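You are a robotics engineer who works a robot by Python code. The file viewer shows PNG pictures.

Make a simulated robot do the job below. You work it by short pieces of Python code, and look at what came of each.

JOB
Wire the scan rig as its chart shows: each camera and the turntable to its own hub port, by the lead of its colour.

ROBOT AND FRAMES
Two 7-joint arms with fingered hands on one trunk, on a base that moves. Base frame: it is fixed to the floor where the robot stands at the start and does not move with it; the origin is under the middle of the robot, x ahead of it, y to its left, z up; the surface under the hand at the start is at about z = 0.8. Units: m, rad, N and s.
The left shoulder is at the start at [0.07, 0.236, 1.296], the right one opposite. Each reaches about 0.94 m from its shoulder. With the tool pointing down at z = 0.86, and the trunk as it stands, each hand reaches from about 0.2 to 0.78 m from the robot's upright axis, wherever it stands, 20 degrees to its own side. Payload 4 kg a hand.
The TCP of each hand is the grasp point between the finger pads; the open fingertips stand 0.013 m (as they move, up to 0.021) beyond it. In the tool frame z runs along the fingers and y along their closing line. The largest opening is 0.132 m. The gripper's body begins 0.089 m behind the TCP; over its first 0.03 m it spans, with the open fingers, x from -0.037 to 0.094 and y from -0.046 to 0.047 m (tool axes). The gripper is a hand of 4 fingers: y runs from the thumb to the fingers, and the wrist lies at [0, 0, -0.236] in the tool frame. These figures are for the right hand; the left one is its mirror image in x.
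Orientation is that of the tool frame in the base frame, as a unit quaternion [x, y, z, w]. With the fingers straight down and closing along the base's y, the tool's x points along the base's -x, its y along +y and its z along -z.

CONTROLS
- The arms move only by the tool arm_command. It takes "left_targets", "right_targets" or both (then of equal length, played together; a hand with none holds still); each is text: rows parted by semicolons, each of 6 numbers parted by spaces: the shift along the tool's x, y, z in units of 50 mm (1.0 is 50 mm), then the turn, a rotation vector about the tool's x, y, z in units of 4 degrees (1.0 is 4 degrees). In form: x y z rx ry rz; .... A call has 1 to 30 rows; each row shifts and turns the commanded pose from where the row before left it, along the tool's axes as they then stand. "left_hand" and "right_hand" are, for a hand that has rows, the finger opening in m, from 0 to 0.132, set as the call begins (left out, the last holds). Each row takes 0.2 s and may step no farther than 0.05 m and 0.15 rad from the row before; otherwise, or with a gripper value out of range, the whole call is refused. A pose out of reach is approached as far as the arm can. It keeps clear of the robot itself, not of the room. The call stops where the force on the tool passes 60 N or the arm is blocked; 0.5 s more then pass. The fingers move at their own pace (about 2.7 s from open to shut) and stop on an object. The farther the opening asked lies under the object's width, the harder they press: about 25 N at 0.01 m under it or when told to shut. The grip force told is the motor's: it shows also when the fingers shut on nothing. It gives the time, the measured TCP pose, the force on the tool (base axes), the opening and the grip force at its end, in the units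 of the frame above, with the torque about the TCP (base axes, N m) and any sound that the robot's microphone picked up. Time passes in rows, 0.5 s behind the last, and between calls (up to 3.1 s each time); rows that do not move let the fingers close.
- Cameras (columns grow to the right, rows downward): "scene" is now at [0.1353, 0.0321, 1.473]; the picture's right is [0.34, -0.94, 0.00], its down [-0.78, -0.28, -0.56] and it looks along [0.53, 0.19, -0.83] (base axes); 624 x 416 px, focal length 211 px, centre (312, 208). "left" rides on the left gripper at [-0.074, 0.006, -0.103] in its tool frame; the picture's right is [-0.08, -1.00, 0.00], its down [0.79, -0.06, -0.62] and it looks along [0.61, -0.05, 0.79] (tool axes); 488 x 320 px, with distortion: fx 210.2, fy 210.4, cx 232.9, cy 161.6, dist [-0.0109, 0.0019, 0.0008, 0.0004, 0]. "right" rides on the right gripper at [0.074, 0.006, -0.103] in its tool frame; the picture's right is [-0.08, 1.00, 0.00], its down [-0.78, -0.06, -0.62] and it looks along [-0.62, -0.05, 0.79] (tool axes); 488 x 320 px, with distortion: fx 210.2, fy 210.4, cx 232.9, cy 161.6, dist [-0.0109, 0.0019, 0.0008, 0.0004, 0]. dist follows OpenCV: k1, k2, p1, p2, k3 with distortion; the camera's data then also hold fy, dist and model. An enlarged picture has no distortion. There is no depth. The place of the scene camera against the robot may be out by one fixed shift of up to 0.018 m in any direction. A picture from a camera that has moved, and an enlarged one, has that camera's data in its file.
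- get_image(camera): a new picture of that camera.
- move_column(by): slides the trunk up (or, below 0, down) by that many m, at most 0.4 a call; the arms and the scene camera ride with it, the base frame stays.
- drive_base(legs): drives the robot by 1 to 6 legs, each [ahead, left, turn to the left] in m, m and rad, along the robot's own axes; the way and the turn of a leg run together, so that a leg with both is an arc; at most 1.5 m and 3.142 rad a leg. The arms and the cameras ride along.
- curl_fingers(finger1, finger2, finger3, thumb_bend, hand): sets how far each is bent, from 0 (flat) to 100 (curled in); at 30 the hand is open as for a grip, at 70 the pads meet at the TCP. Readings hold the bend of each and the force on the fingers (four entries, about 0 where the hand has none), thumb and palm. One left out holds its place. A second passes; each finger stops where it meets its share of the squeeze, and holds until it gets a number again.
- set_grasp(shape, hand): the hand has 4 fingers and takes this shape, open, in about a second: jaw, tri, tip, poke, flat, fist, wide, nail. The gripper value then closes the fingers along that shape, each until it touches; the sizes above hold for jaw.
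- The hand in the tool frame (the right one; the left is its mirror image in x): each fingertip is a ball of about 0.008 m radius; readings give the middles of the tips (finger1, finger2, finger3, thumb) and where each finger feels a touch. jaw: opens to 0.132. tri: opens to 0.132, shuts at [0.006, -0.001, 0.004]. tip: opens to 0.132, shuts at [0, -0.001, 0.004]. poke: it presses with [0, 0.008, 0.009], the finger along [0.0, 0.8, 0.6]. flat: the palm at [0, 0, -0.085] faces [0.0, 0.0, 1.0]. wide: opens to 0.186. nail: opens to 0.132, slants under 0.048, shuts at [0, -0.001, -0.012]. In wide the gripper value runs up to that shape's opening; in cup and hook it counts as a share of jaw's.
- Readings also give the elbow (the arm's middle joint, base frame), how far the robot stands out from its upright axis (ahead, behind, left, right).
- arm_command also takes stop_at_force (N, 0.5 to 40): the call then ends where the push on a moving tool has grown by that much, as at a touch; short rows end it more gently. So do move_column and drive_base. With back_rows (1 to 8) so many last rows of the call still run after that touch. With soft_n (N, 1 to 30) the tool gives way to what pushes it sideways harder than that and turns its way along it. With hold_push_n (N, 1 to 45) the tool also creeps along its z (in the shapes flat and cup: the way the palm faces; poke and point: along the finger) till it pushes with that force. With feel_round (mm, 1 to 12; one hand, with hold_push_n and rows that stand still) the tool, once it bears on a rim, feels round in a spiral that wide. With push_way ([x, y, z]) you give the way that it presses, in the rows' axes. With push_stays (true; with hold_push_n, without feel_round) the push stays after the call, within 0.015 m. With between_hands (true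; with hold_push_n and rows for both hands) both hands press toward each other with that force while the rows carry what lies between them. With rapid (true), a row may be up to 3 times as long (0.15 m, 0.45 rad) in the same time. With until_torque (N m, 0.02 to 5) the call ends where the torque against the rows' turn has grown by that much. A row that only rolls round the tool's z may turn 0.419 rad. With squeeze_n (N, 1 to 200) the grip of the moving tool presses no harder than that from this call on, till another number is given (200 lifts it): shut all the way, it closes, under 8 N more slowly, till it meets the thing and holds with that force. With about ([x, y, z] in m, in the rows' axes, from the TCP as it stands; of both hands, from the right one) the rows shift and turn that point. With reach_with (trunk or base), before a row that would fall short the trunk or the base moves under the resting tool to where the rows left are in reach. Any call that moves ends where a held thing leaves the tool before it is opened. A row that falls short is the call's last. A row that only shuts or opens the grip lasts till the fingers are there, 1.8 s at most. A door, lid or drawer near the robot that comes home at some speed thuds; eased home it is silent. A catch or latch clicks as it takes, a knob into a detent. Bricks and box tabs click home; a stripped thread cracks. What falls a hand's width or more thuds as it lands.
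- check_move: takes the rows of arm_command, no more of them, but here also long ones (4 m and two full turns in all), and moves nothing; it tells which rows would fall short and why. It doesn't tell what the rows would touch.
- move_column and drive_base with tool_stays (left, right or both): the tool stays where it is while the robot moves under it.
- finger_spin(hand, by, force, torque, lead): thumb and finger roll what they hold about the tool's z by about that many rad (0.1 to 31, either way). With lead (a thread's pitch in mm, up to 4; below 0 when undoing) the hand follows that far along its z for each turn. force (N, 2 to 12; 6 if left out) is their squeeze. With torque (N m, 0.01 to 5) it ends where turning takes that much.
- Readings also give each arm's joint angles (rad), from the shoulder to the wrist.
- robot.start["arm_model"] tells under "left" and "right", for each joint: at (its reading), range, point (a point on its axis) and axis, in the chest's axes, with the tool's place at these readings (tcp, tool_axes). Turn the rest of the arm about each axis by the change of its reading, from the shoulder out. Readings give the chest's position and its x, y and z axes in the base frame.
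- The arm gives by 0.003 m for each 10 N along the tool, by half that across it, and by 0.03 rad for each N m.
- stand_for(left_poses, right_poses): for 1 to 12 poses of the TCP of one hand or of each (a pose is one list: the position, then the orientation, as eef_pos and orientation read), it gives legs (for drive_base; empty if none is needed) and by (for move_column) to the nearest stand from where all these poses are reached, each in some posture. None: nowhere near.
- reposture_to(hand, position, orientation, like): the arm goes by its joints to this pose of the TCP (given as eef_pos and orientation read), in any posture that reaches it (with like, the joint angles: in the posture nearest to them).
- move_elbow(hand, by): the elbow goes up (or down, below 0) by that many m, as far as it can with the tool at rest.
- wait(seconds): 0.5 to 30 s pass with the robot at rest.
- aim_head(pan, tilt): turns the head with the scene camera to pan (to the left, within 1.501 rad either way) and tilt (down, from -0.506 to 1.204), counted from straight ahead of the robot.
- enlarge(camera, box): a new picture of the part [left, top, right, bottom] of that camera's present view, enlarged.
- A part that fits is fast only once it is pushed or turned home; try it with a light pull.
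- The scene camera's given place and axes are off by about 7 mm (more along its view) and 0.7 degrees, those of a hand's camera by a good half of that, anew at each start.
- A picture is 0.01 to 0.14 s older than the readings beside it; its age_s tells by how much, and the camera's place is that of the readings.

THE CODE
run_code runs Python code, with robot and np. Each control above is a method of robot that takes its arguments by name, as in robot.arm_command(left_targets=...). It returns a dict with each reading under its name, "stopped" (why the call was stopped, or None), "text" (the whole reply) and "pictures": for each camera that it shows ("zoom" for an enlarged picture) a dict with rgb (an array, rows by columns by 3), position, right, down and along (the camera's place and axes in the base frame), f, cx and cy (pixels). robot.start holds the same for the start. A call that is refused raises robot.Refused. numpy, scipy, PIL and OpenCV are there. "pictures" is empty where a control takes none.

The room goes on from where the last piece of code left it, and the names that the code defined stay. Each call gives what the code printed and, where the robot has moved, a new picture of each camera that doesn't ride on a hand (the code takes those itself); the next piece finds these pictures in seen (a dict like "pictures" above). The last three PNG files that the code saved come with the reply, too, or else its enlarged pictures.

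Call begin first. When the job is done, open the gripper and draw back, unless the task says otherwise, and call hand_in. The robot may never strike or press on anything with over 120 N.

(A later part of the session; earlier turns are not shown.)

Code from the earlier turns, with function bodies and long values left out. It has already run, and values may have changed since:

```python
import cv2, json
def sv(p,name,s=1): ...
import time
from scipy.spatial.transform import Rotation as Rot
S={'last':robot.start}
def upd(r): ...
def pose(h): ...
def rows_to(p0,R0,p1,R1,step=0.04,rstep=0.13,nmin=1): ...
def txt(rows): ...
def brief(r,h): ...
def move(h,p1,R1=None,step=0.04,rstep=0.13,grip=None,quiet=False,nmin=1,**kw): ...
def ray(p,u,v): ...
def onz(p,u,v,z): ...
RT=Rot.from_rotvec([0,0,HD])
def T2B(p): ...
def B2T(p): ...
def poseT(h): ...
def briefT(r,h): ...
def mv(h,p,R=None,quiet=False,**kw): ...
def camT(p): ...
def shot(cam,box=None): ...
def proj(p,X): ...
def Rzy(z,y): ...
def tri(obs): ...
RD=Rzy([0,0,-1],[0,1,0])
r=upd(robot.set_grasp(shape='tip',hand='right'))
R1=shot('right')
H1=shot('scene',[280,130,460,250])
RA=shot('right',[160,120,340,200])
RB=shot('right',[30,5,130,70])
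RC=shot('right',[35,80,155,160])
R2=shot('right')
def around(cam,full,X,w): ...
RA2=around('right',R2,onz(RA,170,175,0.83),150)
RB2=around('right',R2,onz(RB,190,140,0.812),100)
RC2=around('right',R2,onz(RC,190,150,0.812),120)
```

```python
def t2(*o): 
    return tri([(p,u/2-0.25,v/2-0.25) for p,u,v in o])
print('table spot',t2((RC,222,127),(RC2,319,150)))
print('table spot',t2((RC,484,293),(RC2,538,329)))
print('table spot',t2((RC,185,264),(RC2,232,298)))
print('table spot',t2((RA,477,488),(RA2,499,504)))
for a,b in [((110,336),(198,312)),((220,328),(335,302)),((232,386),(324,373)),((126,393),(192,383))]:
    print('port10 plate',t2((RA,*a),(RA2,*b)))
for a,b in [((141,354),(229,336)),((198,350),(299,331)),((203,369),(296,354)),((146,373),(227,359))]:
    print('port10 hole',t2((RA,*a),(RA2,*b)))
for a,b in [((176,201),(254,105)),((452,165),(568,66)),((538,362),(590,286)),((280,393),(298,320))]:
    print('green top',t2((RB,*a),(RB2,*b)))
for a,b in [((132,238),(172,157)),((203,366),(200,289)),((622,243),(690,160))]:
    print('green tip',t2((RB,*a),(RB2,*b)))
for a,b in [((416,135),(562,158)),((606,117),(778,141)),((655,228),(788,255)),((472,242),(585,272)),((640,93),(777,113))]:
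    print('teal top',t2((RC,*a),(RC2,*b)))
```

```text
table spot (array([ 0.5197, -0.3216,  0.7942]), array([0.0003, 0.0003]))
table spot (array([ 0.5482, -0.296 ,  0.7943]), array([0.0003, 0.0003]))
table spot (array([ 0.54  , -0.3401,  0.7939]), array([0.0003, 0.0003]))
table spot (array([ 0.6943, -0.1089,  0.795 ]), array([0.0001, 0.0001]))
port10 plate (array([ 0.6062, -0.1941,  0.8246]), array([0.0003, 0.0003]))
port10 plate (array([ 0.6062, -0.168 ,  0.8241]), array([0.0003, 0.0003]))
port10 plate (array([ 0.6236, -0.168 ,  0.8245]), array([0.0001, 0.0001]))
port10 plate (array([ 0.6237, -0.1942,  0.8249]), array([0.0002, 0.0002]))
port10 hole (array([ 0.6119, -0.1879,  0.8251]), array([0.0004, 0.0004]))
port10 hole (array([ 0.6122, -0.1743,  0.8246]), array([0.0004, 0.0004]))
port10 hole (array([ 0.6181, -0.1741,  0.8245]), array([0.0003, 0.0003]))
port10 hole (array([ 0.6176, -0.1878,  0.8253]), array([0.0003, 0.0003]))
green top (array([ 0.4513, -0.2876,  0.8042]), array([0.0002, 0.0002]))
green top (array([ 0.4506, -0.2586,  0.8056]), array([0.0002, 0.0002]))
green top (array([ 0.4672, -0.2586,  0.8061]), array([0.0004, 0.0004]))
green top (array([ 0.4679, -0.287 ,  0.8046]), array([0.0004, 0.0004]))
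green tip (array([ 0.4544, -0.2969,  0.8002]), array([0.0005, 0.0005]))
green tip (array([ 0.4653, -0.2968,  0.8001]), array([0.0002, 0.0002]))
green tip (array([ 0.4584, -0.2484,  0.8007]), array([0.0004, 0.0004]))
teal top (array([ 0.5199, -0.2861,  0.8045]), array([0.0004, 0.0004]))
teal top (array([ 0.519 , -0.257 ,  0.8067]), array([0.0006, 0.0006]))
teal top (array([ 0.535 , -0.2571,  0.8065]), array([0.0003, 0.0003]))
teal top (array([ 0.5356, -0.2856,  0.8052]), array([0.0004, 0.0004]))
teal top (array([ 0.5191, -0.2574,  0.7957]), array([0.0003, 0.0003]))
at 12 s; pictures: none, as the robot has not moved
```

```python
mv('right',[0.42,-0.12,1.05],RD)
def Rins(h,tilt,yaw=0):
    # tool pointing forward-down, camera on the low side; tilt from the vertical in degrees
    t=np.deg2rad(tilt); R=Rzy([np.sin(t),0,-np.cos(t)],[0,1 if h=='right' else -1,0])
    return Rot.from_rotvec([0,0,np.deg2rad(yaw)])*R
r=mv('right',[0.48,-0.05,1.12],Rins('right',90),grip=0.018)
print(r['text'])
F=shot('scene')
H1=around('scene',F,poseT('right')[0]+[-0.05,0,0],150); sv(H1,'a.png',1.5)
sv(shot('right'),'b.png',2)
```

```text
t 14.6 right T [ 0.4177 -0.118   1.0505] y [ 0.001  1.    -0.003] z [ 0.004 -0.003 -1.   ] F [-0.9 -0.5  0.7] w 0.1322 g 0.1 stop None
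t 17.0 right T [ 0.4474 -0.0871  1.0785] y [-0.     1.    -0.002] z [ 0.612 -0.001 -0.79 ] F [-1.   0.2  0.2] w 0.0228 g 0.1 stop None
time: 17.0
left_eef_pos: [0.2557, 0.5051, 1.1684]
left_orientation: [-0.133, 0.991, -0.001, 0.0]
left_wrist_force: [0.4, 0.4, 0.3]
left_wrist_torque: [-0.02, 0.05, 0.01]
left_width: 0.1319
left_gripper_force: 0.0
left_shape: jaw
left_bend: [30.0, 30.0, 30.0, 30.0]
left_finger forces: [0.0, 0.0, 0.1, 0.0, 0.0, 0.0]
left_fingertips: [[-0.0228, 0.075, 0.0045], [-0.0001, 0.0737, 0.0055], [0.0228, 0.0744, 0.0054], [-0.0003, -0.0762, 0.0039]]
left_joint angles: [0.03, 2.271, 0.105, 2.155, -1.234, 0.641, -2.416]
left_elbow: [-0.0392, 0.5065, 1.524]
right_eef_pos: [0.4546, 0.0336, 1.0785]
right_orientation: [-0.126, 0.938, 0.042, 0.321]
right_wrist_force: [-1.0, -0.1, 0.2]
right_wrist_torque: [0.02, -0.02, 0.01]
right_width: 0.0228
right_gripper_force: 0.1
right_shape: tip
right_bend: [0.0, 65.0, 0.0, 61.0]
right_finger forces: [0.0, 0.0, 0.0, 0.0, 0.0, 0.1]
right_fingertips: [[0.0227, 0.1028, -0.0121], [-0.0001, 0.0168, 0.0051], [-0.0229, 0.1024, -0.0122], [0.0, -0.0245, 0.0033]]
right_joint angles: [2.117, 0.283, -1.888, 2.513, -1.457, -0.346, 2.231]
right_elbow: [0.4351, -0.1931, 1.4651]
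right hand out of reach, approached as far as the arm can: row 6 (row 6: joint 4, 5 at its end (1 is at the shoulder); short by 0.003 m and 0.07 rad)
right joints allow a turn about the tool's z of: [0.698, -5.236]
trunk travel left (down, up): [-0.775, 0.165]
robot x, y, heading: [-0.0007, -0.0038, 0.266]
stands out: [0.48, 0.288, 0.585, 0.384]
chest position: [0.0035, 0.0024, 1.2967]
chest axes: [[0.9646, 0.2637, -0.0025], [-0.2637, 0.9646, -0.0011], [0.0021, 0.0017, 1.0]]
head pan, tilt: [0.0, 0.949]
at 17 s; pictures: scene, a.png, b.png
```

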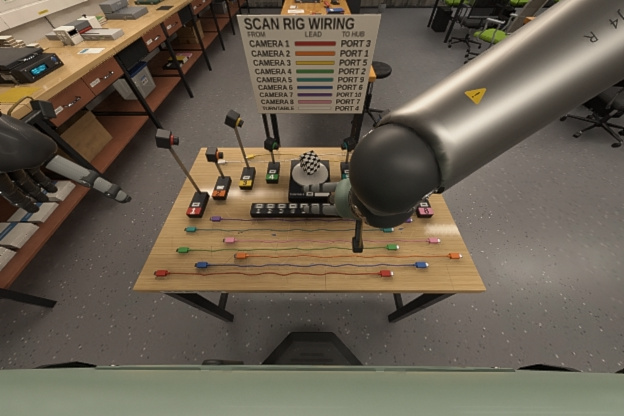

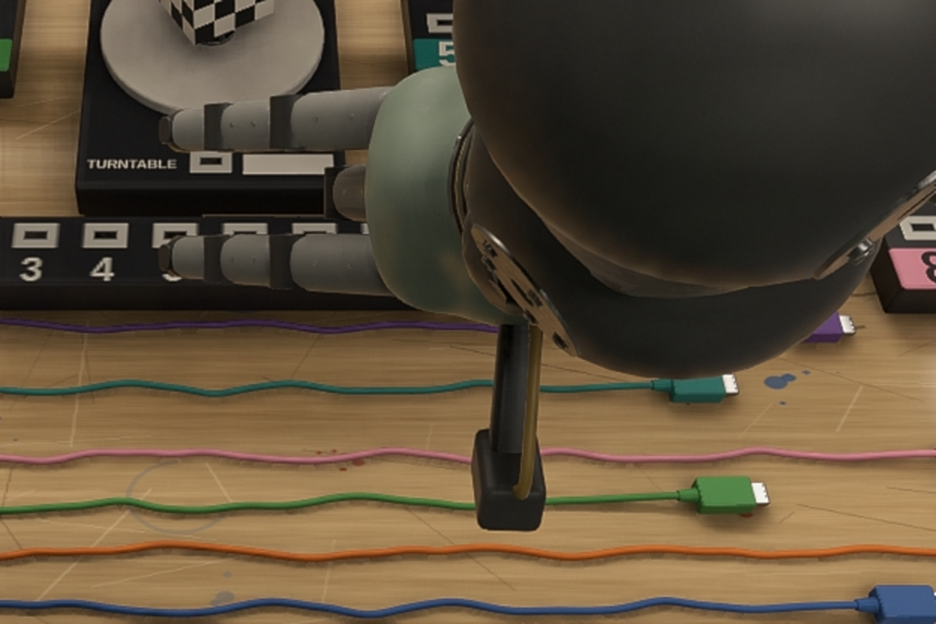

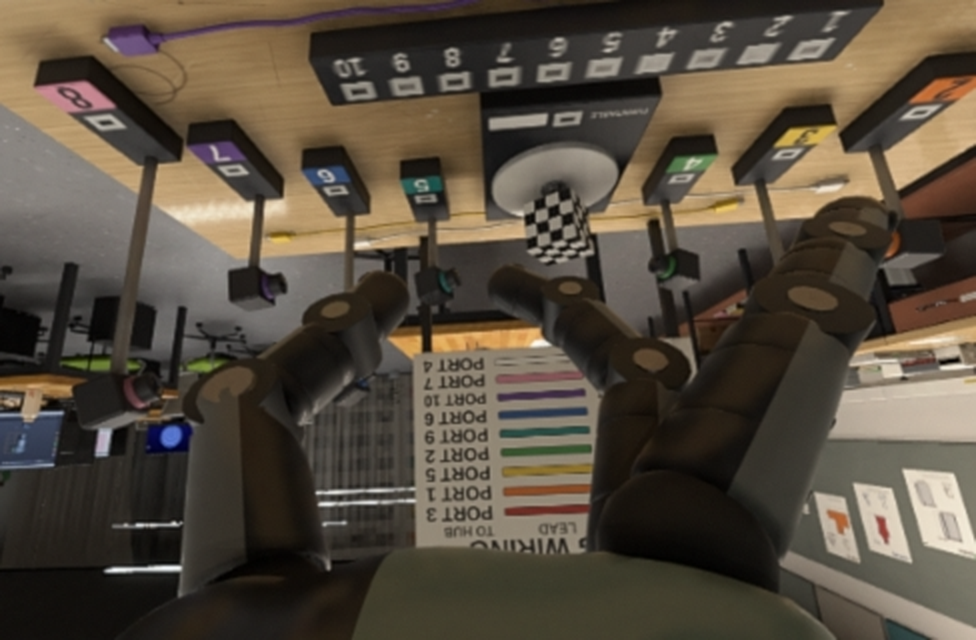

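```python
r=mv('right',[0.47,-0.12,1.05],Rins('right',20),grip=0.06)
def fing(r,h):
    print(r[h+'_shape'],'bend',r[h+'_bend'],'w',r[h+'_width'],'g',r[h+'_gripper_force'],'ff',r[h+'_finger forces']); print('   ',r[h+'_fingertips'])
fing(r,'right')
for b in (50,80,90,100):
    r=upd(robot.curl_fingers(finger1=b,finger3=b,hand='right')); fing(r,'right')
r=upd(robot.wait(seconds=1)); fing(r,'right')
sv(shot('right'),'a.png',2)
r=upd(robot.curl_fingers(finger2=62,thumb_bend=62,hand='right')); fing(r,'right')
r=upd(robot.wait(seconds=1)); fing(r,'right')
sv(shot('right'),'b.png',2)
```

```text
t 18.3 right T [ 0.4693 -0.1227  1.0508] y [ 0.002  1.    -0.004] z [ 0.343 -0.004 -0.939] F [0.4 0.8 0.1] w 0.059 g 0.1 stop None
tip bend [4.0, 52.0, 4.0, 52.0] w 0.059 g 0.1 ff [0.1, 0.0, 0.0, 0.0, 0.0, 0.0]
    [[0.0237, 0.0978, -0.009], [0.0, 0.0384, 0.0063], [-0.0223, 0.0978, -0.0089], [-0.0001, -0.0392, 0.0041]]
fingers bend [22.0, 52.0, 22.0, 52.0] w 0.1083 g 0.0 ff [0.1, 0.0, 0.0, 0.0, 0.0, 0.0]
    [[0.0225, 0.0809, 0.0037], [0.0, 0.0384, 0.0063], [-0.023, 0.082, 0.0028], [-0.0001, -0.0392, 0.0041]]
fingers bend [50.0, 52.0, 50.0, 52.0] w 0.0668 g 0.1 ff [0.1, 0.1, 0.1, 0.0, 0.1, 0.0]
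    [[0.0226, 0.0371, 0.0122], [0.0, 0.0384, 0.0063], [-0.023, 0.0377, 0.0116], [-0.0001, -0.04, 0.0037]]
fingers bend [78.0, 52.0, 78.0, 52.0] w 0.0247 g 0.0 ff [0.0, 0.0, 0.0, 0.1, 0.0, 0.0]
    [[0.0224, -0.008, -0.0032], [0.0, 0.0384, 0.0063], [-0.0231, -0.0086, -0.0033], [-0.0001, -0.04, 0.0037]]
fingers bend [91.0, 52.0, 91.0, 52.0] w 0.0255 g 0.0 ff [0.0, 0.1, 0.1, 0.1, 0.0, 0.1]
    [[0.0227, -0.0215, -0.0245], [0.0, 0.0384, 0.0063], [-0.0231, -0.0226, -0.0253], [-0.0004, -0.0397, 0.0043]]
fingers bend [98.0, 52.0, 98.0, 38.0] w 0.0367 g 0.1 ff [0.0, 0.0, 0.1, 0.0, 0.0, 0.0]
    [[0.0234, -0.023, -0.04], [0.0, 0.0384, 0.0063], [-0.0231, -0.0233, -0.0394], [0.0001, -0.0392, 0.0029]]
fingers bend [100.0, 61.0, 100.0, 41.0] w 0.0336 g 0.1 ff [0.1, 0.0, 0.0, 0.0, 0.0, 0.0]
    [[0.0229, -0.0222, -0.0443], [-0.0004, 0.0223, 0.0071], [-0.0227, -0.0223, -0.0439], [0.0001, -0.0174, 0.0001]]
fingers bend [100.0, 61.0, 100.0, 63.0] w 0.0315 g 0.0 ff [0.0, 0.1, 0.0, 0.0, 0.0, 0.0]
    [[0.0229, -0.0222, -0.0443], [-0.0004, 0.0223, 0.0071], [-0.0227, -0.0223, -0.0439], [-0.0002, -0.0141, -0.0052]]
at 27 s; pictures: scene, a.png, b.png
```

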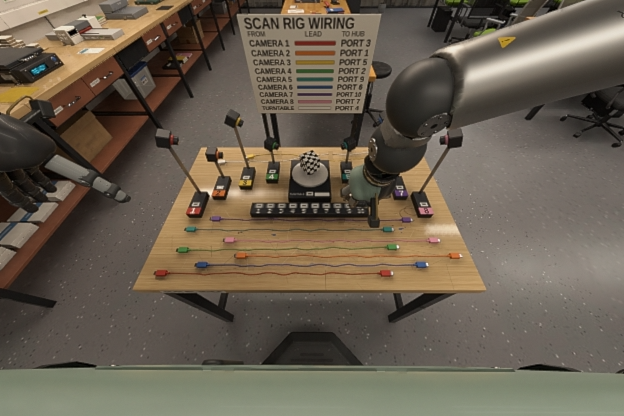

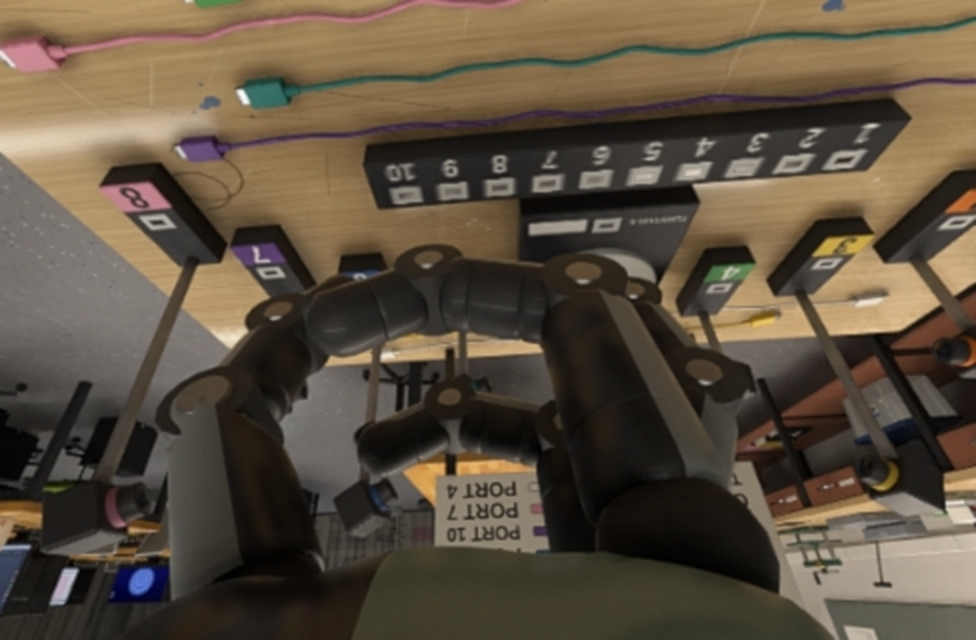

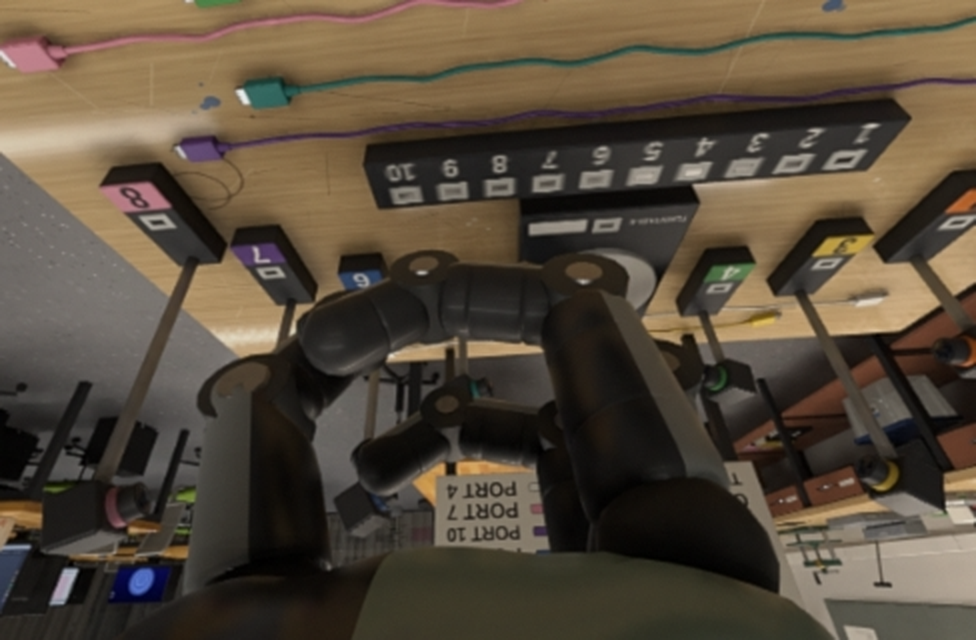

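```python
r=upd(robot.set_grasp(shape='tip',hand='right')); fing(r,'right')
r=upd(robot.set_grasp(shape='tip',hand='left')); fing(r,'left')
AM=robot.start['arm_model']
def fk_chest(h,q):
    m=AM[h]; R=np.eye(3); t=np.zeros(3); pts=[];axs=[]
    for i in range(7):
        p=np.array(m['point'][i]); a=np.array(m['axis'][i]); a=a/np.linalg.norm(a)
        pts.append(R@p+t); axs.append(R@a)
        th=q[i]-m['at'][i]; K=np.array([[0,-a[2],a[1]],[a[2],0,-a[0]],[-a[1],a[0],0]])
        Ri=np.eye(3)+np.sin(th)*K+(1-np.cos(th))*K@K
        t=R@(p-Ri@p)+t; R=R@Ri
    return R@np.array(m['tcp'])+t, R@np.array(m['tool_axes']).T, np.array(pts),np.array(axs)
def chestT():
    r=S['last']; return B2T(r['chest position']), RT.inv().as_matrix()@np.array(r['chest axes']).T
for h in ('left','right'):
    p,R,pts,ax=fk_chest(h,S['last'][h+'_joint angles']); c,C=chestT()
    print(c+C@p,poseT(h)[0]); print((Rot.from_matrix(C@R).inv()*poseT(h)[1]).as_rotvec()); print(c+pts@C.T)
def ik(h,p,R,q0,c=None,iters=120,pull=True):
    if c is None: c=chestT()[0]
    lo,hi=np.array(AM[h]['range']).T; q=np.array(q0,float); p=np.asarray(p)-c; Rm=R.as_matrix(); mid=(lo+hi)/2; hw=(hi-lo)/2
    for it in range(iters):
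        x,Rx,pts,ax=fk_chest(h,q)
        e=np.r_[p-x,0.3*Rot.from_matrix(Rm@Rx.T).as_rotvec()]
        J=np.vstack([np.cross(ax,x-pts).T,0.3*ax.T])
        Jp=J.T@np.linalg.inv(J@J.T+1e-4*np.eye(6))
        dq=Jp@e
        if pull and it<iters-15: dq+=(np.eye(7)-Jp@J)@(-0.3*((q-mid)/hw)**5/hw)
        n=np.abs(dq).max()
        if n>0.3: dq*=0.3/n
        q=np.clip(q+dq,lo,hi)
        if n<1e-4: break
    x,Rx,pts,ax=fk_chest(h,q)
    err=np.linalg.norm(np.r_[p-x,0.3*Rot.from_matrix(Rm@Rx.T).as_rotvec()])
    return q,err,np.minimum(q-lo,hi-q),pts+c
def Rpick(h,a,al=45,roll=0):
    a=np.array([a[0],a[1],0.]);a/=np.linalg.norm(a); t=np.deg2rad(al); up=np.array([0,0,1.])
    z=a*np.sin(t)-up*np.cos(t); c=a*np.cos(t)+up*np.sin(t); x=c if h=='right' else -c
    y=np.cross(z,x); R=Rot.from_matrix(np.c_[x,y,z])
    ax=np.cross(y,up)   # turning about this lifts +y
    return Rot.from_rotvec(ax*np.deg2rad(roll))*R
q0=S['last']['right_joint angles']
seeds=[q0,[0.5,0.5,0,1.5,0,0,0],[1.0,1.0,-1,1.5,-0.5,0.5,1],[0.5,1.5,-0.5,1.8,-1,0,-1.5]]
def best(h,p,R,c):
    out=[]
    for s in seeds:
        s=np.array(s,float)
        if h=='left': s=s*np.array([1,1,-1,1,1,-1,-1])
        q,e,m,pts=ik(h,p,R,s,c)
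        if e<0.002: out.append((m.min(),q,pts[3]))
    if not out: return None
    return max(out,key=lambda o:o[0])
for cx in (0,-0.15):
  c=np.array([cx,0,1.296]); print('chest',c)
  for n,p,R in [('pickR purple',[.555,-.33,.805],Rpick('right',[0,-1])),('pickR red',[.365,-.22,.805],Rpick('right',[0,-1])),('pickR orange',[.43,-.45,.805],Rpick('right',[0,-1])),
              ('pickL purple',[.565,.34,.805],Rpick('right',[0,1])),('pickL orange',[.43,.22,.805],Rpick('right',[0,1])),
              ('ins p10',[.615,-.18,.85],Rins('right',45)),('ins p5',[.615,.03,.85],Rins('right',45)),('ins p1',[.615,.2,.85],Rins('right',45)),('ins c5',[.796,-.15,.85],Rins('right',45)),('ins c8',[.62,-.43,.85],Rins('right',45))]:
    b=best('right',p,R,c); print(n,None if b is None else (round(b[0],2),b[1].round(2),b[2].round(2)))
```

```text
tip bend [3.0, 37.0, 3.0, 44.0] w 0.1021 g 0.1 ff [0.0, 0.0, 0.0, 0.0, 0.0, 0.0]
    [[0.0231, 0.0999, -0.0083], [-0.0002, 0.0622, 0.0059], [-0.0229, 0.1, -0.0086], [-0.0003, -0.0618, 0.0042]]
tip bend [5.0, 30.0, 5.0, 24.0] w 0.132 g 0.1 ff [0.0, 0.0, 0.1, 0.1, 0.0, 0.1]
    [[-0.0229, 0.0987, -0.0088], [-0.0001, 0.0737, 0.0055], [0.0227, 0.0995, -0.0089], [-0.0005, -0.0763, 0.0028]]
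[0.3756 0.4191 1.1709] [0.3795 0.4202 1.1683]
[0.0032 0.0007 0.0009]
[[0.069  0.162  1.2972]
 [0.069  0.2352 1.2972]
 [0.0668 0.3147 1.3645]
 [0.0928 0.4982 1.525 ]
 [0.3444 0.3835 1.47  ]
 [0.3755 0.4188 1.4072]
 [0.3755 0.4188 1.3522]]
[ 0.4667 -0.1228  1.0528] [ 0.4694 -0.1228  1.0508]
[ 0.0043  0.0052 -0.0018]
[[ 0.0693 -0.1626  1.2969]
 [ 0.0694 -0.2358  1.2967]
 [ 0.1459 -0.2873  1.3452]
 [ 0.3437 -0.3829  1.4542]
 [ 0.3633 -0.1217  1.3499]
 [ 0.3844 -0.1227  1.2743]
 [ 0.4036 -0.1228  1.2228]]
chest [0.    0.    1.296]
pickR purple (np.float64(0.04), array([ 1.43,  0.08, -2.43,  1.04, -1.43, -0.09, -0.49]), array([ 0.41, -0.24,  1.22]))
pickR red (np.float64(0.03), array([ 1.53, -0.19, -2.54,  1.71, -1.37,  0.08,  0.29]), array([ 0.4 , -0.16,  1.26]))
pickR orange (np.float64(0.04), array([ 1.54,  0.47, -2.52,  1.65, -1.37, -0.36, -0.24]), array([ 0.38, -0.38,  1.26]))
pickL purple None
pickL orange (np.float64(0.52), array([ 0.66,  0.12, -1.15,  1.38, -0.86, -0.37,  2.17]), array([ 0.29, -0.25,  1.03]))
ins p10 (np.float64(0.68), array([ 0.93,  0.81, -1.48,  1.83, -0.4 , -1.  ,  0.28]), array([ 0.28, -0.47,  1.14]))
ins p5 (np.float64(0.67), array([ 0.76,  0.27, -1.32,  1.57, -0.15, -1.3 , -0.09]), array([ 0.31, -0.3 ,  1.05]))
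ins p1 (np.float64(0.18), array([ 0.87, -0.23, -1.43,  1.03, -0.17, -1.26,  0.02]), array([ 0.32, -0.13,  1.09]))
ins c5 (np.float64(0.8), array([ 1.09,  0.4 , -1.43,  1.06, -0.46, -0.66,  0.15]), array([ 0.36, -0.34,  1.15]))
ins c8 (np.float64(0.84), array([ 0.15,  1.01, -0.39,  1.68, -0.49, -0.54, -0.3 ]), array([ 0.13, -0.52,  1.11]))
chest [-0.15   0.     1.296]
pickR purple None
pickR red (np.float64(0.01), array([ 1.44, -0.18, -2.51,  1.08, -1.46,  0.1 , -0.27]), array([ 0.25, -0.16,  1.23]))
pickR orange (np.float64(0.26), array([ 0.58,  0.46, -0.51,  1.13, -0.86, -1.75, -2.1 ]), array([ 0.11, -0.38,  1.05]))
pickL purple None
pickL orange (np.float64(0.25), array([ 1.05, -0.15, -1.43,  0.59, -0.8 ,  0.21,  2.14]), array([ 0.21, -0.16,  1.13]))
ins p10 (np.float64(0.94), array([ 1.06,  0.54, -1.43,  1.25, -0.46, -0.7 ,  0.18]), array([ 0.19, -0.39,  1.15]))
ins p5 (np.float64(0.44), array([ 1.03,  0.04, -1.36,  0.9 , -0.4 , -0.88,  0.1 ]), array([ 0.22, -0.22,  1.12]))
ins p1 None
ins c5 None
ins c8 (np.float64(1.03), array([ 1.03,  0.85, -1.37,  1.07, -0.41, -0.25, -0.04]), array([ 0.14, -0.48,  1.17]))
at 29 s; pictures: scene
```

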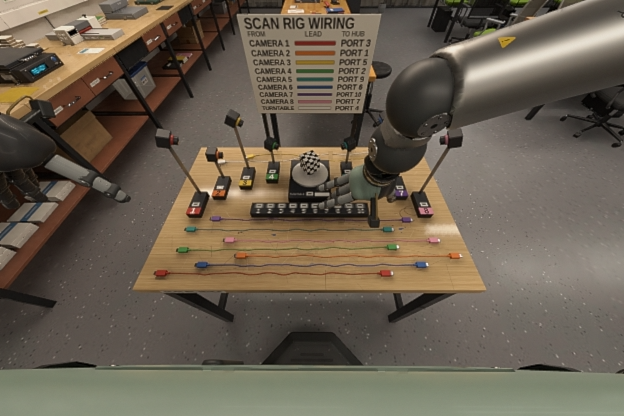

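```python
seeds=[[1.4,0.1,-2.3,1.2,-1.3,0,-0.4],[0.58,0.46,-0.5,1.13,-0.86,-1.6,-2.1],[0.66,0.12,-1.15,1.38,-0.86,-0.37,2.1],[0.9,0.8,-1.4,1.5,-0.4,-1,0.3]]
t0=time.time()
for sgn in (-1,1):
  print('a=',sgn)
  for dz in (0,0.12,-0.12):
    for dx in (0.37,0.47,0.56):
      line=[]
      for dy in ((-0.7,-0.6,-0.5,-0.4,-0.3) if sgn<0 else (-0.2,-0.05,0.1,0.2,0.3)):
        b=best('right',[dx,dy,0.805],Rpick('right',[0,sgn],45,5),np.array([0,0,1.296+dz]))
        line.append('%5.2f: '%dy+('  --        ' if b is None else '%.2f j7=%4.1f'%(b[0],b[1][6])))
      print(dz,dx,' | '.join(line))
print(time.time()-t0)
```

```text
a= -1
0 0.37 -0.70: 0.44 j7=-2.1 | -0.60: 0.31 j7=-2.3 | -0.50: 0.11 j7=-2.4 | -0.40: 0.00 j7=-0.0 | -0.30: 0.00 j7= 0.1
0 0.47 -0.70: 0.44 j7=-2.0 | -0.60: 0.36 j7=-2.3 | -0.50: 0.14 j7=-2.4 | -0.40: 0.05 j7=-0.4 | -0.30: 0.02 j7=-0.2
0 0.56 -0.70: 0.52 j7=-2.1 | -0.60: 0.45 j7=-2.1 | -0.50: 0.27 j7=-2.2 | -0.40: 0.10 j7=-2.2 | -0.30: 0.01 j7=-2.3
0.12 0.37 -0.70: 0.71 j7=-1.8 | -0.60: 0.58 j7=-1.8 | -0.50: 0.40 j7=-1.9 | -0.40: 0.21 j7=-2.0 | -0.30: 0.08 j7=-2.0
0.12 0.47 -0.70: 0.55 j7=-2.0 | -0.60: 0.59 j7=-1.8 | -0.50: 0.54 j7=-1.9 | -0.40: 0.32 j7=-1.9 | -0.30: 0.19 j7=-1.9
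0.12 0.56 -0.70:   --         | -0.60: 0.30 j7=-2.5 | -0.50: 0.47 j7=-2.0 | -0.40: 0.52 j7=-1.9 | -0.30: 0.47 j7=-1.9
-0.12 0.37 -0.70: 0.25 j7=-2.7 | -0.60: 0.05 j7=-2.8 | -0.50:   --         | -0.40: 0.00 j7= 0.0 | -0.30: 0.00 j7= 0.2
-0.12 0.47 -0.70: 0.29 j7=-2.6 | -0.60: 0.06 j7=-2.7 | -0.50: 0.00 j7=-0.5 | -0.40: 0.00 j7=-0.3 | -0.30: 0.00 j7=-0.2
-0.12 0.56 -0.70: 0.37 j7=-2.3 | -0.60: 0.15 j7=-2.5 | -0.50: 0.05 j7=-0.8 | -0.40: 0.00 j7=-0.6 | -0.30: 0.00 j7=-0.5
a= 1
0 0.37 -0.20: 0.62 j7= 1.9 | -0.05: 0.55 j7= 2.0 |  0.10: 0.63 j7= 2.1 |  0.20: 0.61 j7= 2.0 |  0.30: 0.35 j7= 2.0
0 0.47 -0.20: 0.63 j7= 1.9 | -0.05: 0.62 j7= 2.1 |  0.10: 0.59 j7= 2.1 |  0.20: 0.54 j7= 2.0 |  0.30: 0.28 j7= 2.0
0 0.56 -0.20: 0.59 j7= 1.9 | -0.05: 0.59 j7= 2.0 |  0.10: 0.58 j7= 2.0 |  0.20: 0.42 j7= 2.0 |  0.30: 0.07 j7= 2.2
0.12 0.37 -0.20: 0.77 j7= 1.7 | -0.05: 0.78 j7= 1.7 |  0.10: 0.77 j7= 1.7 |  0.20: 0.54 j7= 1.7 |  0.30: 0.27 j7= 1.7
0.12 0.47 -0.20: 0.68 j7= 1.7 | -0.05: 0.69 j7= 1.7 |  0.10: 0.66 j7= 1.7 |  0.20: 0.41 j7= 1.8 |  0.30: 0.04 j7= 2.1
0.12 0.56 -0.20: 0.65 j7= 1.6 | -0.05: 0.65 j7= 1.7 |  0.10: 0.46 j7= 1.8 |  0.20: 0.12 j7= 2.5 |  0.30:   --        
-0.12 0.37 -0.20: 0.34 j7= 2.2 | -0.05: 0.27 j7= 2.4 |  0.10: 0.41 j7= 2.6 |  0.20: 0.41 j7= 2.6 |  0.30: 0.35 j7= 2.5
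-0.12 0.47 -0.20: 0.56 j7= 2.2 | -0.05: 0.56 j7= 2.4 |  0.10: 0.51 j7= 2.5 |  0.20: 0.48 j7= 2.5 |  0.30: 0.33 j7= 2.4
-0.12 0.56 -0.20: 0.54 j7= 2.1 | -0.05: 0.54 j7= 2.3 |  0.10: 0.50 j7= 2.4 |  0.20: 0.50 j7= 2.3 |  0.30: 0.22 j7= 2.3
25.777316093444824
at 29 s; pictures: none, as the robot has not moved
```

```python
F=camT(seen['scene'])
for n,(u,v) in dict(footL=(233,320),footR=(388,320),baseF=(310,333),benchL=(55,303),benchL2=(0,290)).items(): print(n,onz(F,u,v,0.02), onz(F,u,v,0.2))
print(onz(F,134,289,0.794),onz(F,485,289,0.794))
r=upd(robot.aim_head(pan=0.9,tilt=1.1)); sv(r['pictures']['scene'] if r['pictures'] else shot('scene'),'a.png',1.5)
r=upd(robot.aim_head(pan=0.0,tilt=1.2)); sv(shot('scene',[160,190,460,390]),'b.png',1.5)
r=upd(robot.aim_head(pan=0.0,tilt=0.95))
```

```text
footL [0.3327 0.4863 0.02  ] [0.3091 0.4264 0.2   ]
footR [ 0.3338 -0.4673  0.02  ] [ 0.3101 -0.4093  0.2   ]
baseF [0.2642 0.0123 0.02  ] [0.2491 0.011  0.2   ]
benchL [0.4285 1.6488 0.02  ] [0.393  1.4451 0.2   ]
benchL2 [0.5081 2.0699 0.02  ] [0.4628 1.8142 0.2   ]
[0.3169 0.5559 0.794 ] [ 0.3183 -0.5388  0.794 ]
at 33 s; pictures: scene, a.png, b.png
```

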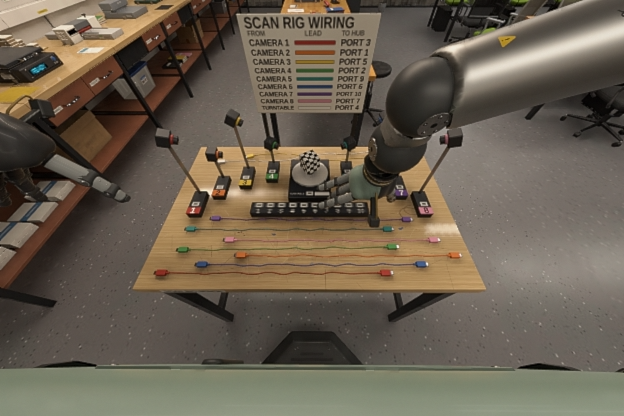

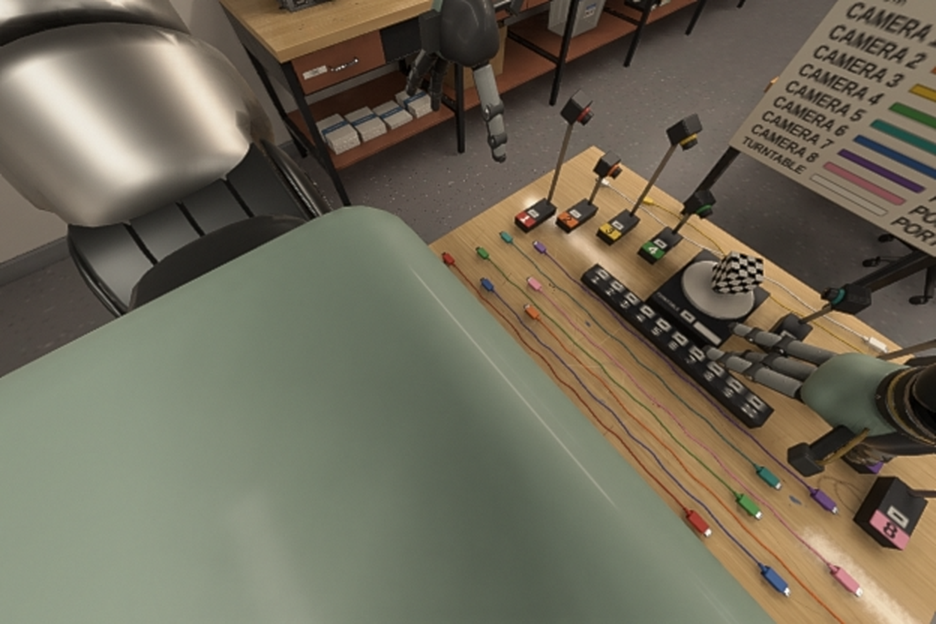

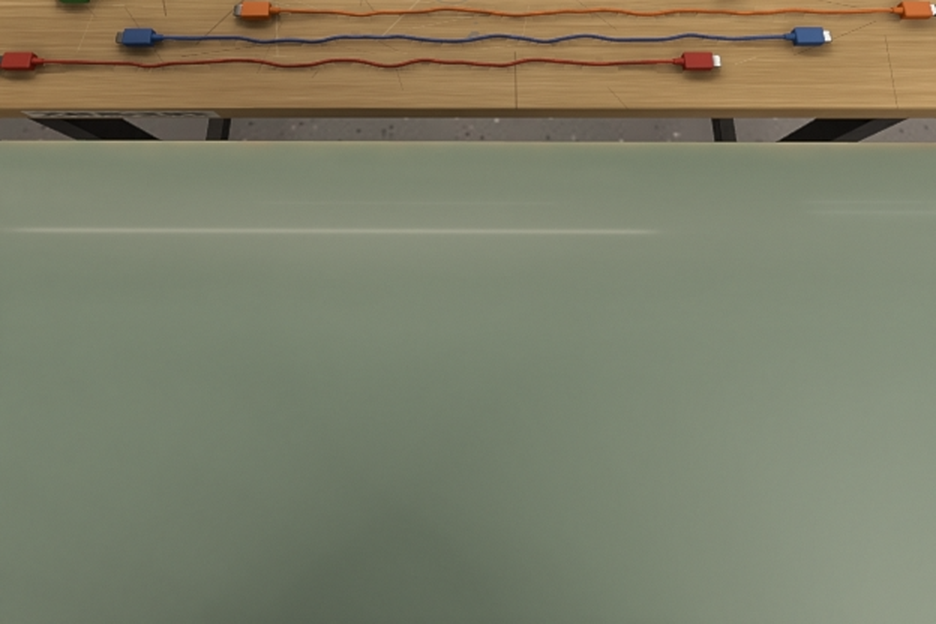

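```python
mv('right',[0.42,-0.42,1.16],RD)
O1=shot('scene',[140,95,480,235]); sv(O1,'a.png',1.5)
def drive(dy,dx=0):
    r=upd(robot.drive_base(legs=[[dx,dy,0]])); print('base',B2T(r['robot x, y, heading'][:2]+[0]),r['robot x, y, heading'][2],r['stopped']); return r
drive(0.2)
r=upd(robot.move_column(by=0.08)); print(r['chest position'],r['trunk travel left (down, up)'])
r=upd(robot.aim_head(pan=-0.1,tilt=0.95))
O2=shot('scene',[185,100,505,250]); sv(O2,'b.png',1.5)
briefT(r,'right');briefT(r,'left')
```

```text
t 36.0 right T [ 0.426  -0.3945  1.1501] y [-0.005  1.     0.003] z [ 0.037  0.003 -0.999] F [0.2 0.  0.1] w 0.1312 g 0.1 stop None
base [-0.0015  0.1986  0.    ] 0.266 None
[-0.0492, 0.193, 1.3769] [-0.857, 0.083]
t 40.8 right T [ 0.4282 -0.1965  1.23  ] y [-0.005  1.     0.003] z [ 0.037  0.003 -0.999] F [0.1 0.4 1.3] w 0.1312 g 0.0 stop None
t 40.8 left T [0.3791 0.6179 1.2486] y [-0.001  1.    -0.002] z [-0.    -0.002 -1.   ] F [-0.2 -0.5 -0.1] w 0.132 g 0.1 stop None
at 41 s; pictures: scene, a.png, b.png
```

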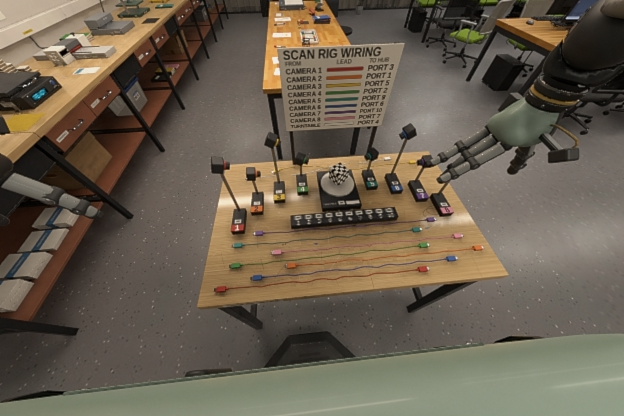

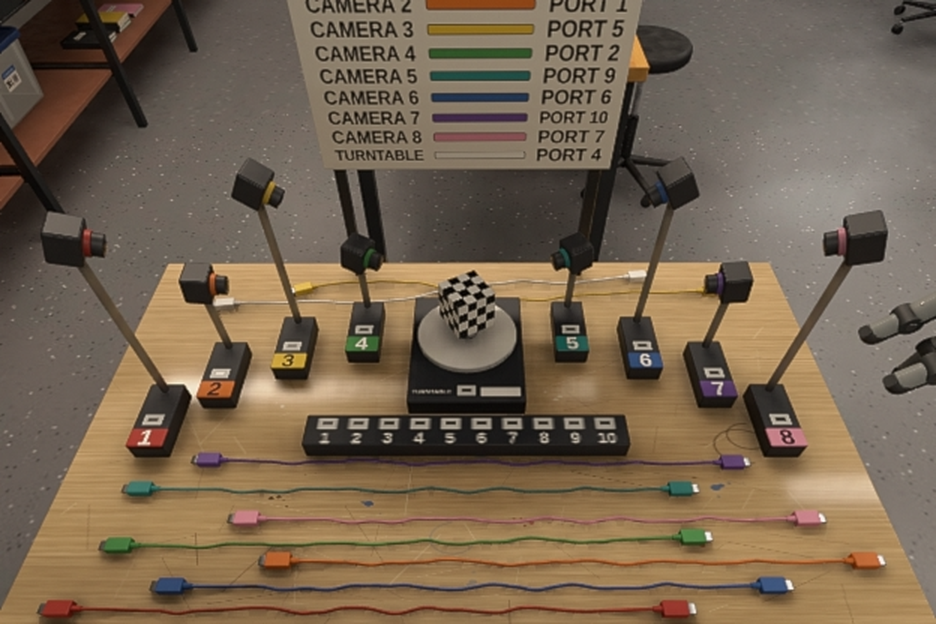

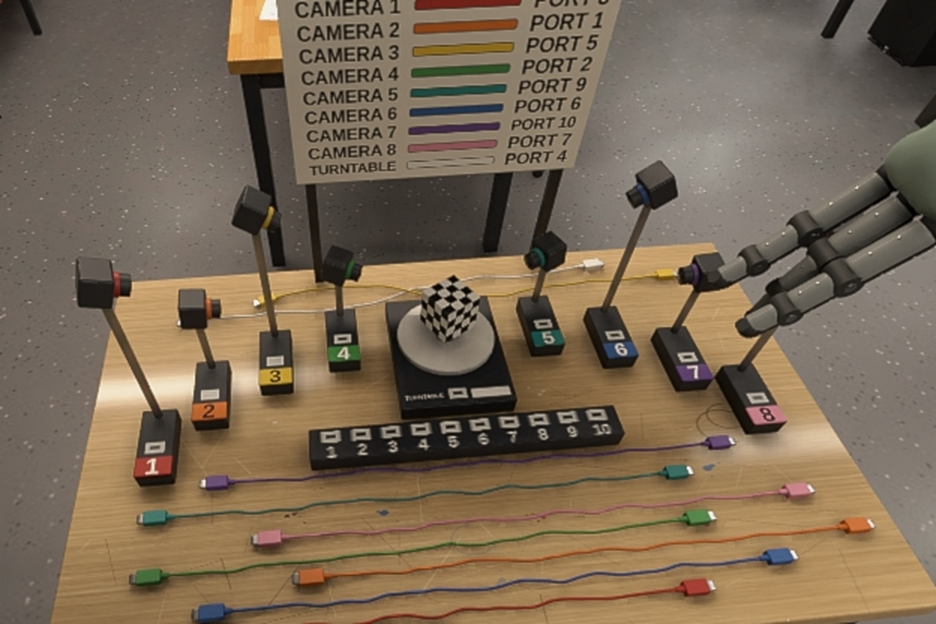

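```python
def t15(*o): return tri([(p,u/1.5-0.17,v/1.5-0.17) for p,u,v in o])
for n,a,b in [('head1',(65,240),(95,283)),('head2',(197,283),(192,308)),('head3',(253,183),(252,208)),('head4',(358,252),(338,265)),('head5',(576,252),(550,250)),('head6',(677,181),(657,184)),('head7',(736,283),(708,272)),
              ('cubetop',(474,271),(453,276)),('cube',(467,303),(450,308)),('chartBL',(322,169),(297,184)),('chartBR',(611,169),(573,166)),('p10',(606,423),(597,414)),('p1',(326,423),(330,437)),('c1',(153,420),(157,447)),('c4',(364,329),(342,338))]:
    print(n,*t15((O1,*a),(O2,*b)))
SOCK={}
for n,a in dict(c1=(153,420),c2=(219,373),c3=(292,347),c4=(364,329),c5=(570,329),c6=(641,347),c7=(713,373),c8=(779,420),tt=(466,390),p1=(326,423),p10=(606,423)).items():
    SOCK[n]=onz(O1,a[0]/1.5,a[1]/1.5,0.8245); print(n,SOCK[n])
for n,a in dict(pole1=(163,389),pole2=(228,346),pole3=(297,320),pole4=(366,305),pole5=(568,305),pole6=(636,320),pole7=(706,346),pole8=(769,389),ttFL=(408,400),ttBR=(519,298)).items(): print(n,onz(O1,a[0]/1.5,a[1]/1.5,0.8245))
PL={}
for n,a,b in [('purple',(209,459),(733,461)),('teal',(141,487),(680,488)),('pink',(247,518),(806,518)),('green',(120,545),(693,536)),('orange',(278,559),(864,560)),('blue',(171,585),(772,585)),('red',(60,608),(675,608)),('yellow',(304,288),(716,292)),('white',(226,303),(636,274))]:
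    PL[n]=(onz(O1,a[0]/1.5,a[1]/1.5,0.802),onz(O1,b[0]/1.5,b[1]/1.5,0.802)); print(n,*PL[n],np.linalg.norm(PL[n][0]-PL[n][1]).round(3))
```

```text
head1 [0.6724 0.4421 1.0853] [0.0002 0.0002]
head2 [0.7565 0.3733 0.9551] [0.0004 0.0004]
head3 [0.8135 0.276  1.0659] [0.0007 0.0007]
head4 [0.8454 0.17   0.9362] [0.0005 0.0005]
head5 [ 0.8398 -0.1478  0.9417] [0.0004 0.0004]
head6 [ 0.8039 -0.2489  1.0733] [0.0005 0.0005]
head7 [ 0.7614 -0.3557  0.9508] [0.0001 0.0001]
cubetop [0.8206 0.0003 0.922 ] [0.0005 0.0005]
cube [0.7759 0.0104 0.9009] [0.0005 0.0005]
chartBL [0.9398 0.2209 1.0105] [0.0007 0.0007]
chartBR [ 0.9676 -0.206   0.9944] [0.0008 0.0008]
p10 [ 0.6125 -0.1816  0.8322] [0.0001 0.0001]
p1 [0.6066 0.2014 0.8396] [0.0003 0.0003]
c1 [0.6112 0.4371 0.8415] [0.0007 0.0007]
c4 [0.7953 0.1718 0.8305] [0. 0.]
c1 [0.6225 0.4482 0.8245]
c2 [0.7092 0.3781 0.8245]
c3 [0.762  0.2793 0.8245]
c4 [0.8007 0.173  0.8245]
c5 [ 0.8009 -0.1515  0.8245]
c6 [ 0.7622 -0.2569  0.8245]
c7 [ 0.7096 -0.3549  0.8245]
c8 [ 0.623  -0.4265  0.8245]
tt [0.6768 0.0113 0.8245]
p1 [0.6174 0.2057 0.8245]
p10 [ 0.6177 -0.1841  0.8245]
pole1 [0.6785 0.4516 0.8245]
pole2 [0.764  0.3782 0.8245]
pole3 [0.8208 0.2821 0.8245]
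pole4 [0.8555 0.1757 0.8245]
pole5 [ 0.8557 -0.1535  0.8245]
pole6 [ 0.8211 -0.2587  0.8245]
pole7 [ 0.7644 -0.3572  0.8245]
pole8 [ 0.6789 -0.429   0.8245]
ttFL [0.6583 0.0943 0.8245]
ttBR [ 0.8724 -0.0744  0.8245]
purple [0.5723 0.365  0.802 ] [ 0.5695 -0.3566  0.802 ] 0.722
teal [0.528  0.4441 0.802 ] [ 0.5269 -0.2749  0.802 ] 0.719
pink [0.4823 0.2922 0.802 ] [ 0.4826 -0.4282  0.802 ] 0.72
green [0.4447 0.4426 0.802 ] [ 0.4574 -0.2771  0.802 ] 0.72
orange [0.4263 0.2413 0.802 ] [ 0.4254 -0.4806  0.802 ] 0.722
blue [0.3932 0.3632 0.802 ] [ 0.3935 -0.3579  0.802 ] 0.721
red [0.3653 0.4849 0.802 ] [ 0.3657 -0.2359  0.802 ] 0.721
yellow [0.9227 0.2936 0.802 ] [ 0.9129 -0.4161  0.802 ] 0.71
white [0.8849 0.419  0.802 ] [ 0.9597 -0.2862  0.802 ] 0.709
at 41 s; pictures: none, as the robot has not moved
```

```python
from scipy.ndimage import map_coordinates, gaussian_filter
from scipy.optimize import least_squares
STD=('time','left_','right_','trunk travel','robot x','stands out','chest ','head pan')
def extra(r):
    for l in r['text'].split('\n'):
        if not l.startswith(STD) and 'joints allow' not in l and l.strip(): print('  !!',l)
_move=move
def mv(h,p,R=None,quiet=False,**kw):
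    r=_move(h,T2B(p),None if R is None else RT*R,quiet=True,**kw)
    if not quiet: briefT(r,h)
    extra(r)
    return r
for i in range(10): SOCK['p%d'%(i+1)]=np.array([0.615,0.197-0.042*i,0.8245])
PW,PD=0.0262,0.0175
def plate_edges(c,yaw=0,w=None,d=None):
    w=PW if w is None else w; d=PD if d is None else d
    ex=np.array([np.cos(yaw),np.sin(yaw),0]); ey=np.array([-np.sin(yaw),np.cos(yaw),0])
    return [(c+ex*d/2,ey*w/2,ex),(c-ex*d/2,ey*w/2,-ex),(c+ey*w/2,ex*d/2,ey),(c-ey*w/2,ex*d/2,-ey)]
def find_edges(p,c,rng=0.002,yaw=0,thr=12):
    g=gaussian_filter(p['rgb'].astype(float).min(axis=2),0.8); out=[]
    ts=np.linspace(-rng,rng,81)
    for k,(m,hv,n) in enumerate(plate_edges(c,yaw)):
        for s in np.linspace(-0.8,0.8,13):
            uv=proj(p,m+s*hv+ts[:,None]*n)
            if uv.min()<1 or uv[:,0].max()>g.shape[1]-2 or uv[:,1].max()>g.shape[0]-2: continue
            I=map_coordinates(g,[uv[:,1],uv[:,0]],order=1); dI=-np.gradient(gaussian_filter(I,1.5)); j=np.argmax(dI)
            if j<3 or j>77: continue
            lo,hi=max(j-12,0),min(j+13,81)
            if I[lo]-I[hi-1]<thr: continue
            w=np.clip(dI[lo:hi]-0.4*dI[j],0,None); jj=(w*np.arange(lo,hi)).sum()/w.sum()
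            out.append((k,np.interp(jj,np.arange(81),uv[:,0]),np.interp(jj,np.arange(81),uv[:,1])))
    return np.array(out)
def dirs(p,uv):
    x=(uv[:,0]-p['cx'])/p['f']; y=(uv[:,1]-p['cy'])/p['f']
    d=p['along']+x[:,None]*p['right']+y[:,None]*p['down']; return d/np.linalg.norm(d,axis=1)[:,None]
def plate_res(p,E,c,yaw=0,w=None,d=None):
    D=dirs(p,E[:,1:]); ed=plate_edges(c,yaw,w,d); res=[]
    for (k,_,_),dd in zip(E,D):
        m,hv,n=ed[int(k)]; nn=np.cross(dd,hv); nn/=np.linalg.norm(nn); res.append((m-p['position'])@nn)
    return np.array(res)
def coarse_plate(p,c,span=0.012):
    # template search on the rectified top plane
    s=0.0003; n=int((span+0.02)/s); xs=np.arange(-n,n+1)*s
    X,Y=np.meshgrid(c[0]+xs,c[1]+xs,indexing='ij'); uv=proj(p,np.c_[X.ravel(),Y.ravel(),np.full(X.size,c[2])])
    g=p['rgb'].astype(np.float32).min(axis=2); I=map_coordinates(g,[uv[:,1],uv[:,0]],order=1,mode='nearest').reshape(X.shape).astype(np.float32)
    a,b=int((PD/2+0.002)/s),int((PW/2+0.003)/s); tx,ty=np.meshgrid(np.arange(-a,a+1)*s,np.arange(-b,b+1)*s,indexing='ij')
    T=((abs(tx)<PD/2)&(abs(ty)<PW/2)).astype(np.float32); T[(abs(tx)<0.003)&(abs(ty)<0.007)]=0.4
    M=cv2.matchTemplate(I,T,cv2.TM_CCOEFF_NORMED); ii,jj=np.meshgrid(xs[a:-a],xs[b:-b],indexing='ij'); M[(abs(ii)>span)|(abs(jj)>span)]=-1
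    i,j=np.unravel_index(M.argmax(),M.shape); return np.array([c[0]+ii[i,j],c[1]+jj[i,j],c[2]]),M.max()
def see_plate(name,full=None,cam='right',w=82,fix=None):
    if full is None: full=shot(cam)
    c=SOCK[name]; u,v=proj(full,c)
    if not(15<u<473 and 12<v<308) or (c-full['position'])@full['along']<0: return None
    dist=(c-full['position'])@full['along']; w=max(w,210*0.07/dist)
    p=around(cam,full,c,w)
    if fix: p=fix(p)
    c1,sc=coarse_plate(p,c)
    if sc<0.6: return None
    E=find_edges(p,c1)
    if len(E)<30: return None
    f=least_squares(lambda x:plate_res(p,E,np.r_[x[:2],c[2]],x[2])*1000,np.r_[c1[:2],0],loss='soft_l1',f_scale=0.1,x_scale=[.001,.001,.01])
    return dict(name=name,p=p,E=E,c=np.r_[f.x[:2],c[2]],yaw=f.x[2],sc=sc,rms=np.sqrt(np.mean(f.fun**2)))
OBS=[]
def survey(names,fix=None):
    full=shot('right')
    for n in names:
        o=see_plate(n,full,fix=fix)
        if o and o['rms']<0.5:
            o['view']=S['last']['time']; o['tool']=poseT('right'); OBS.append(o); print('  ',n,o['c'],'yaw %.3f sc %.2f rms %.2f n %d'%(o['yaw'],o['sc'],o['rms'],len(o['E'])))
    return full
mv('right',[0.50,-0.15,0.95],RD,grip=0.06)
print(S['last']['right_joint angles'])
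f=survey(['p10','p9','p8','p7','p6','p5','tt','c7','c8'])
mv('right',[0.58,-0.15,0.90],Rins('right',40))
f=survey(['p10','p9','p8','p7','p6','p5','tt','c7','c8','c6','c5']); sv(f,'a.png',2)
print(S['last']['right_joint angles'])
```

```text
t 43.0 right T [ 0.4974 -0.1492  0.9492] y [-0.001  1.    -0.003] z [ 0.006 -0.003 -1.   ] F [-0.3  0.2 -0.4] w 0.06 g 0.1 stop None
[1.726, 0.937, -2.178, 1.759, -1.079, -0.005, 0.794]
   p10 [ 0.6151 -0.1815  0.8245] yaw 0.006 sc 0.81 rms 0.17 n 52
   p9 [ 0.6149 -0.1399  0.8245] yaw 0.006 sc 0.90 rms 0.18 n 52
   p8 [ 0.6146 -0.0983  0.8245] yaw 0.007 sc 0.92 rms 0.15 n 52
   c8 [ 0.6226 -0.4199  0.8245] yaw 0.006 sc 0.94 rms 0.07 n 52
t 44.8 right T [ 0.5792 -0.151   0.8997] y [ 0.007  1.    -0.001] z [ 0.634 -0.005 -0.773] F [ 0.1 -0.  -0.2] w 0.0602 g 0.1 stop None
   p10 [ 0.6236 -0.1824  0.8245] yaw 0.011 sc 0.82 rms 0.24 n 52
   p9 [ 0.623  -0.1397  0.8245] yaw 0.009 sc 0.85 rms 0.21 n 52
   p8 [ 0.6225 -0.0974  0.8245] yaw 0.011 sc 0.87 rms 0.20 n 52
   p7 [ 0.6219 -0.055   0.8245] yaw 0.012 sc 0.91 rms 0.18 n 52
   p6 [ 0.6213 -0.013   0.8245] yaw 0.014 sc 0.90 rms 0.17 n 52
   p5 [0.6207 0.0289 0.8245] yaw 0.016 sc 0.92 rms 0.16 n 52
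   tt [0.68   0.0088 0.8245] yaw 0.015 sc 0.85 rms 0.12 n 52
   c7 [ 0.7207 -0.3582  0.8245] yaw 0.043 sc 0.87 rms 0.22 n 52
   c5 [ 0.8099 -0.152   0.8245] yaw 0.043 sc 0.86 rms 0.26 n 52
[1.412, 1.107, -2.183, 1.85, -0.188, -0.623, 0.379]
at 45 s; pictures: scene, a.png
```

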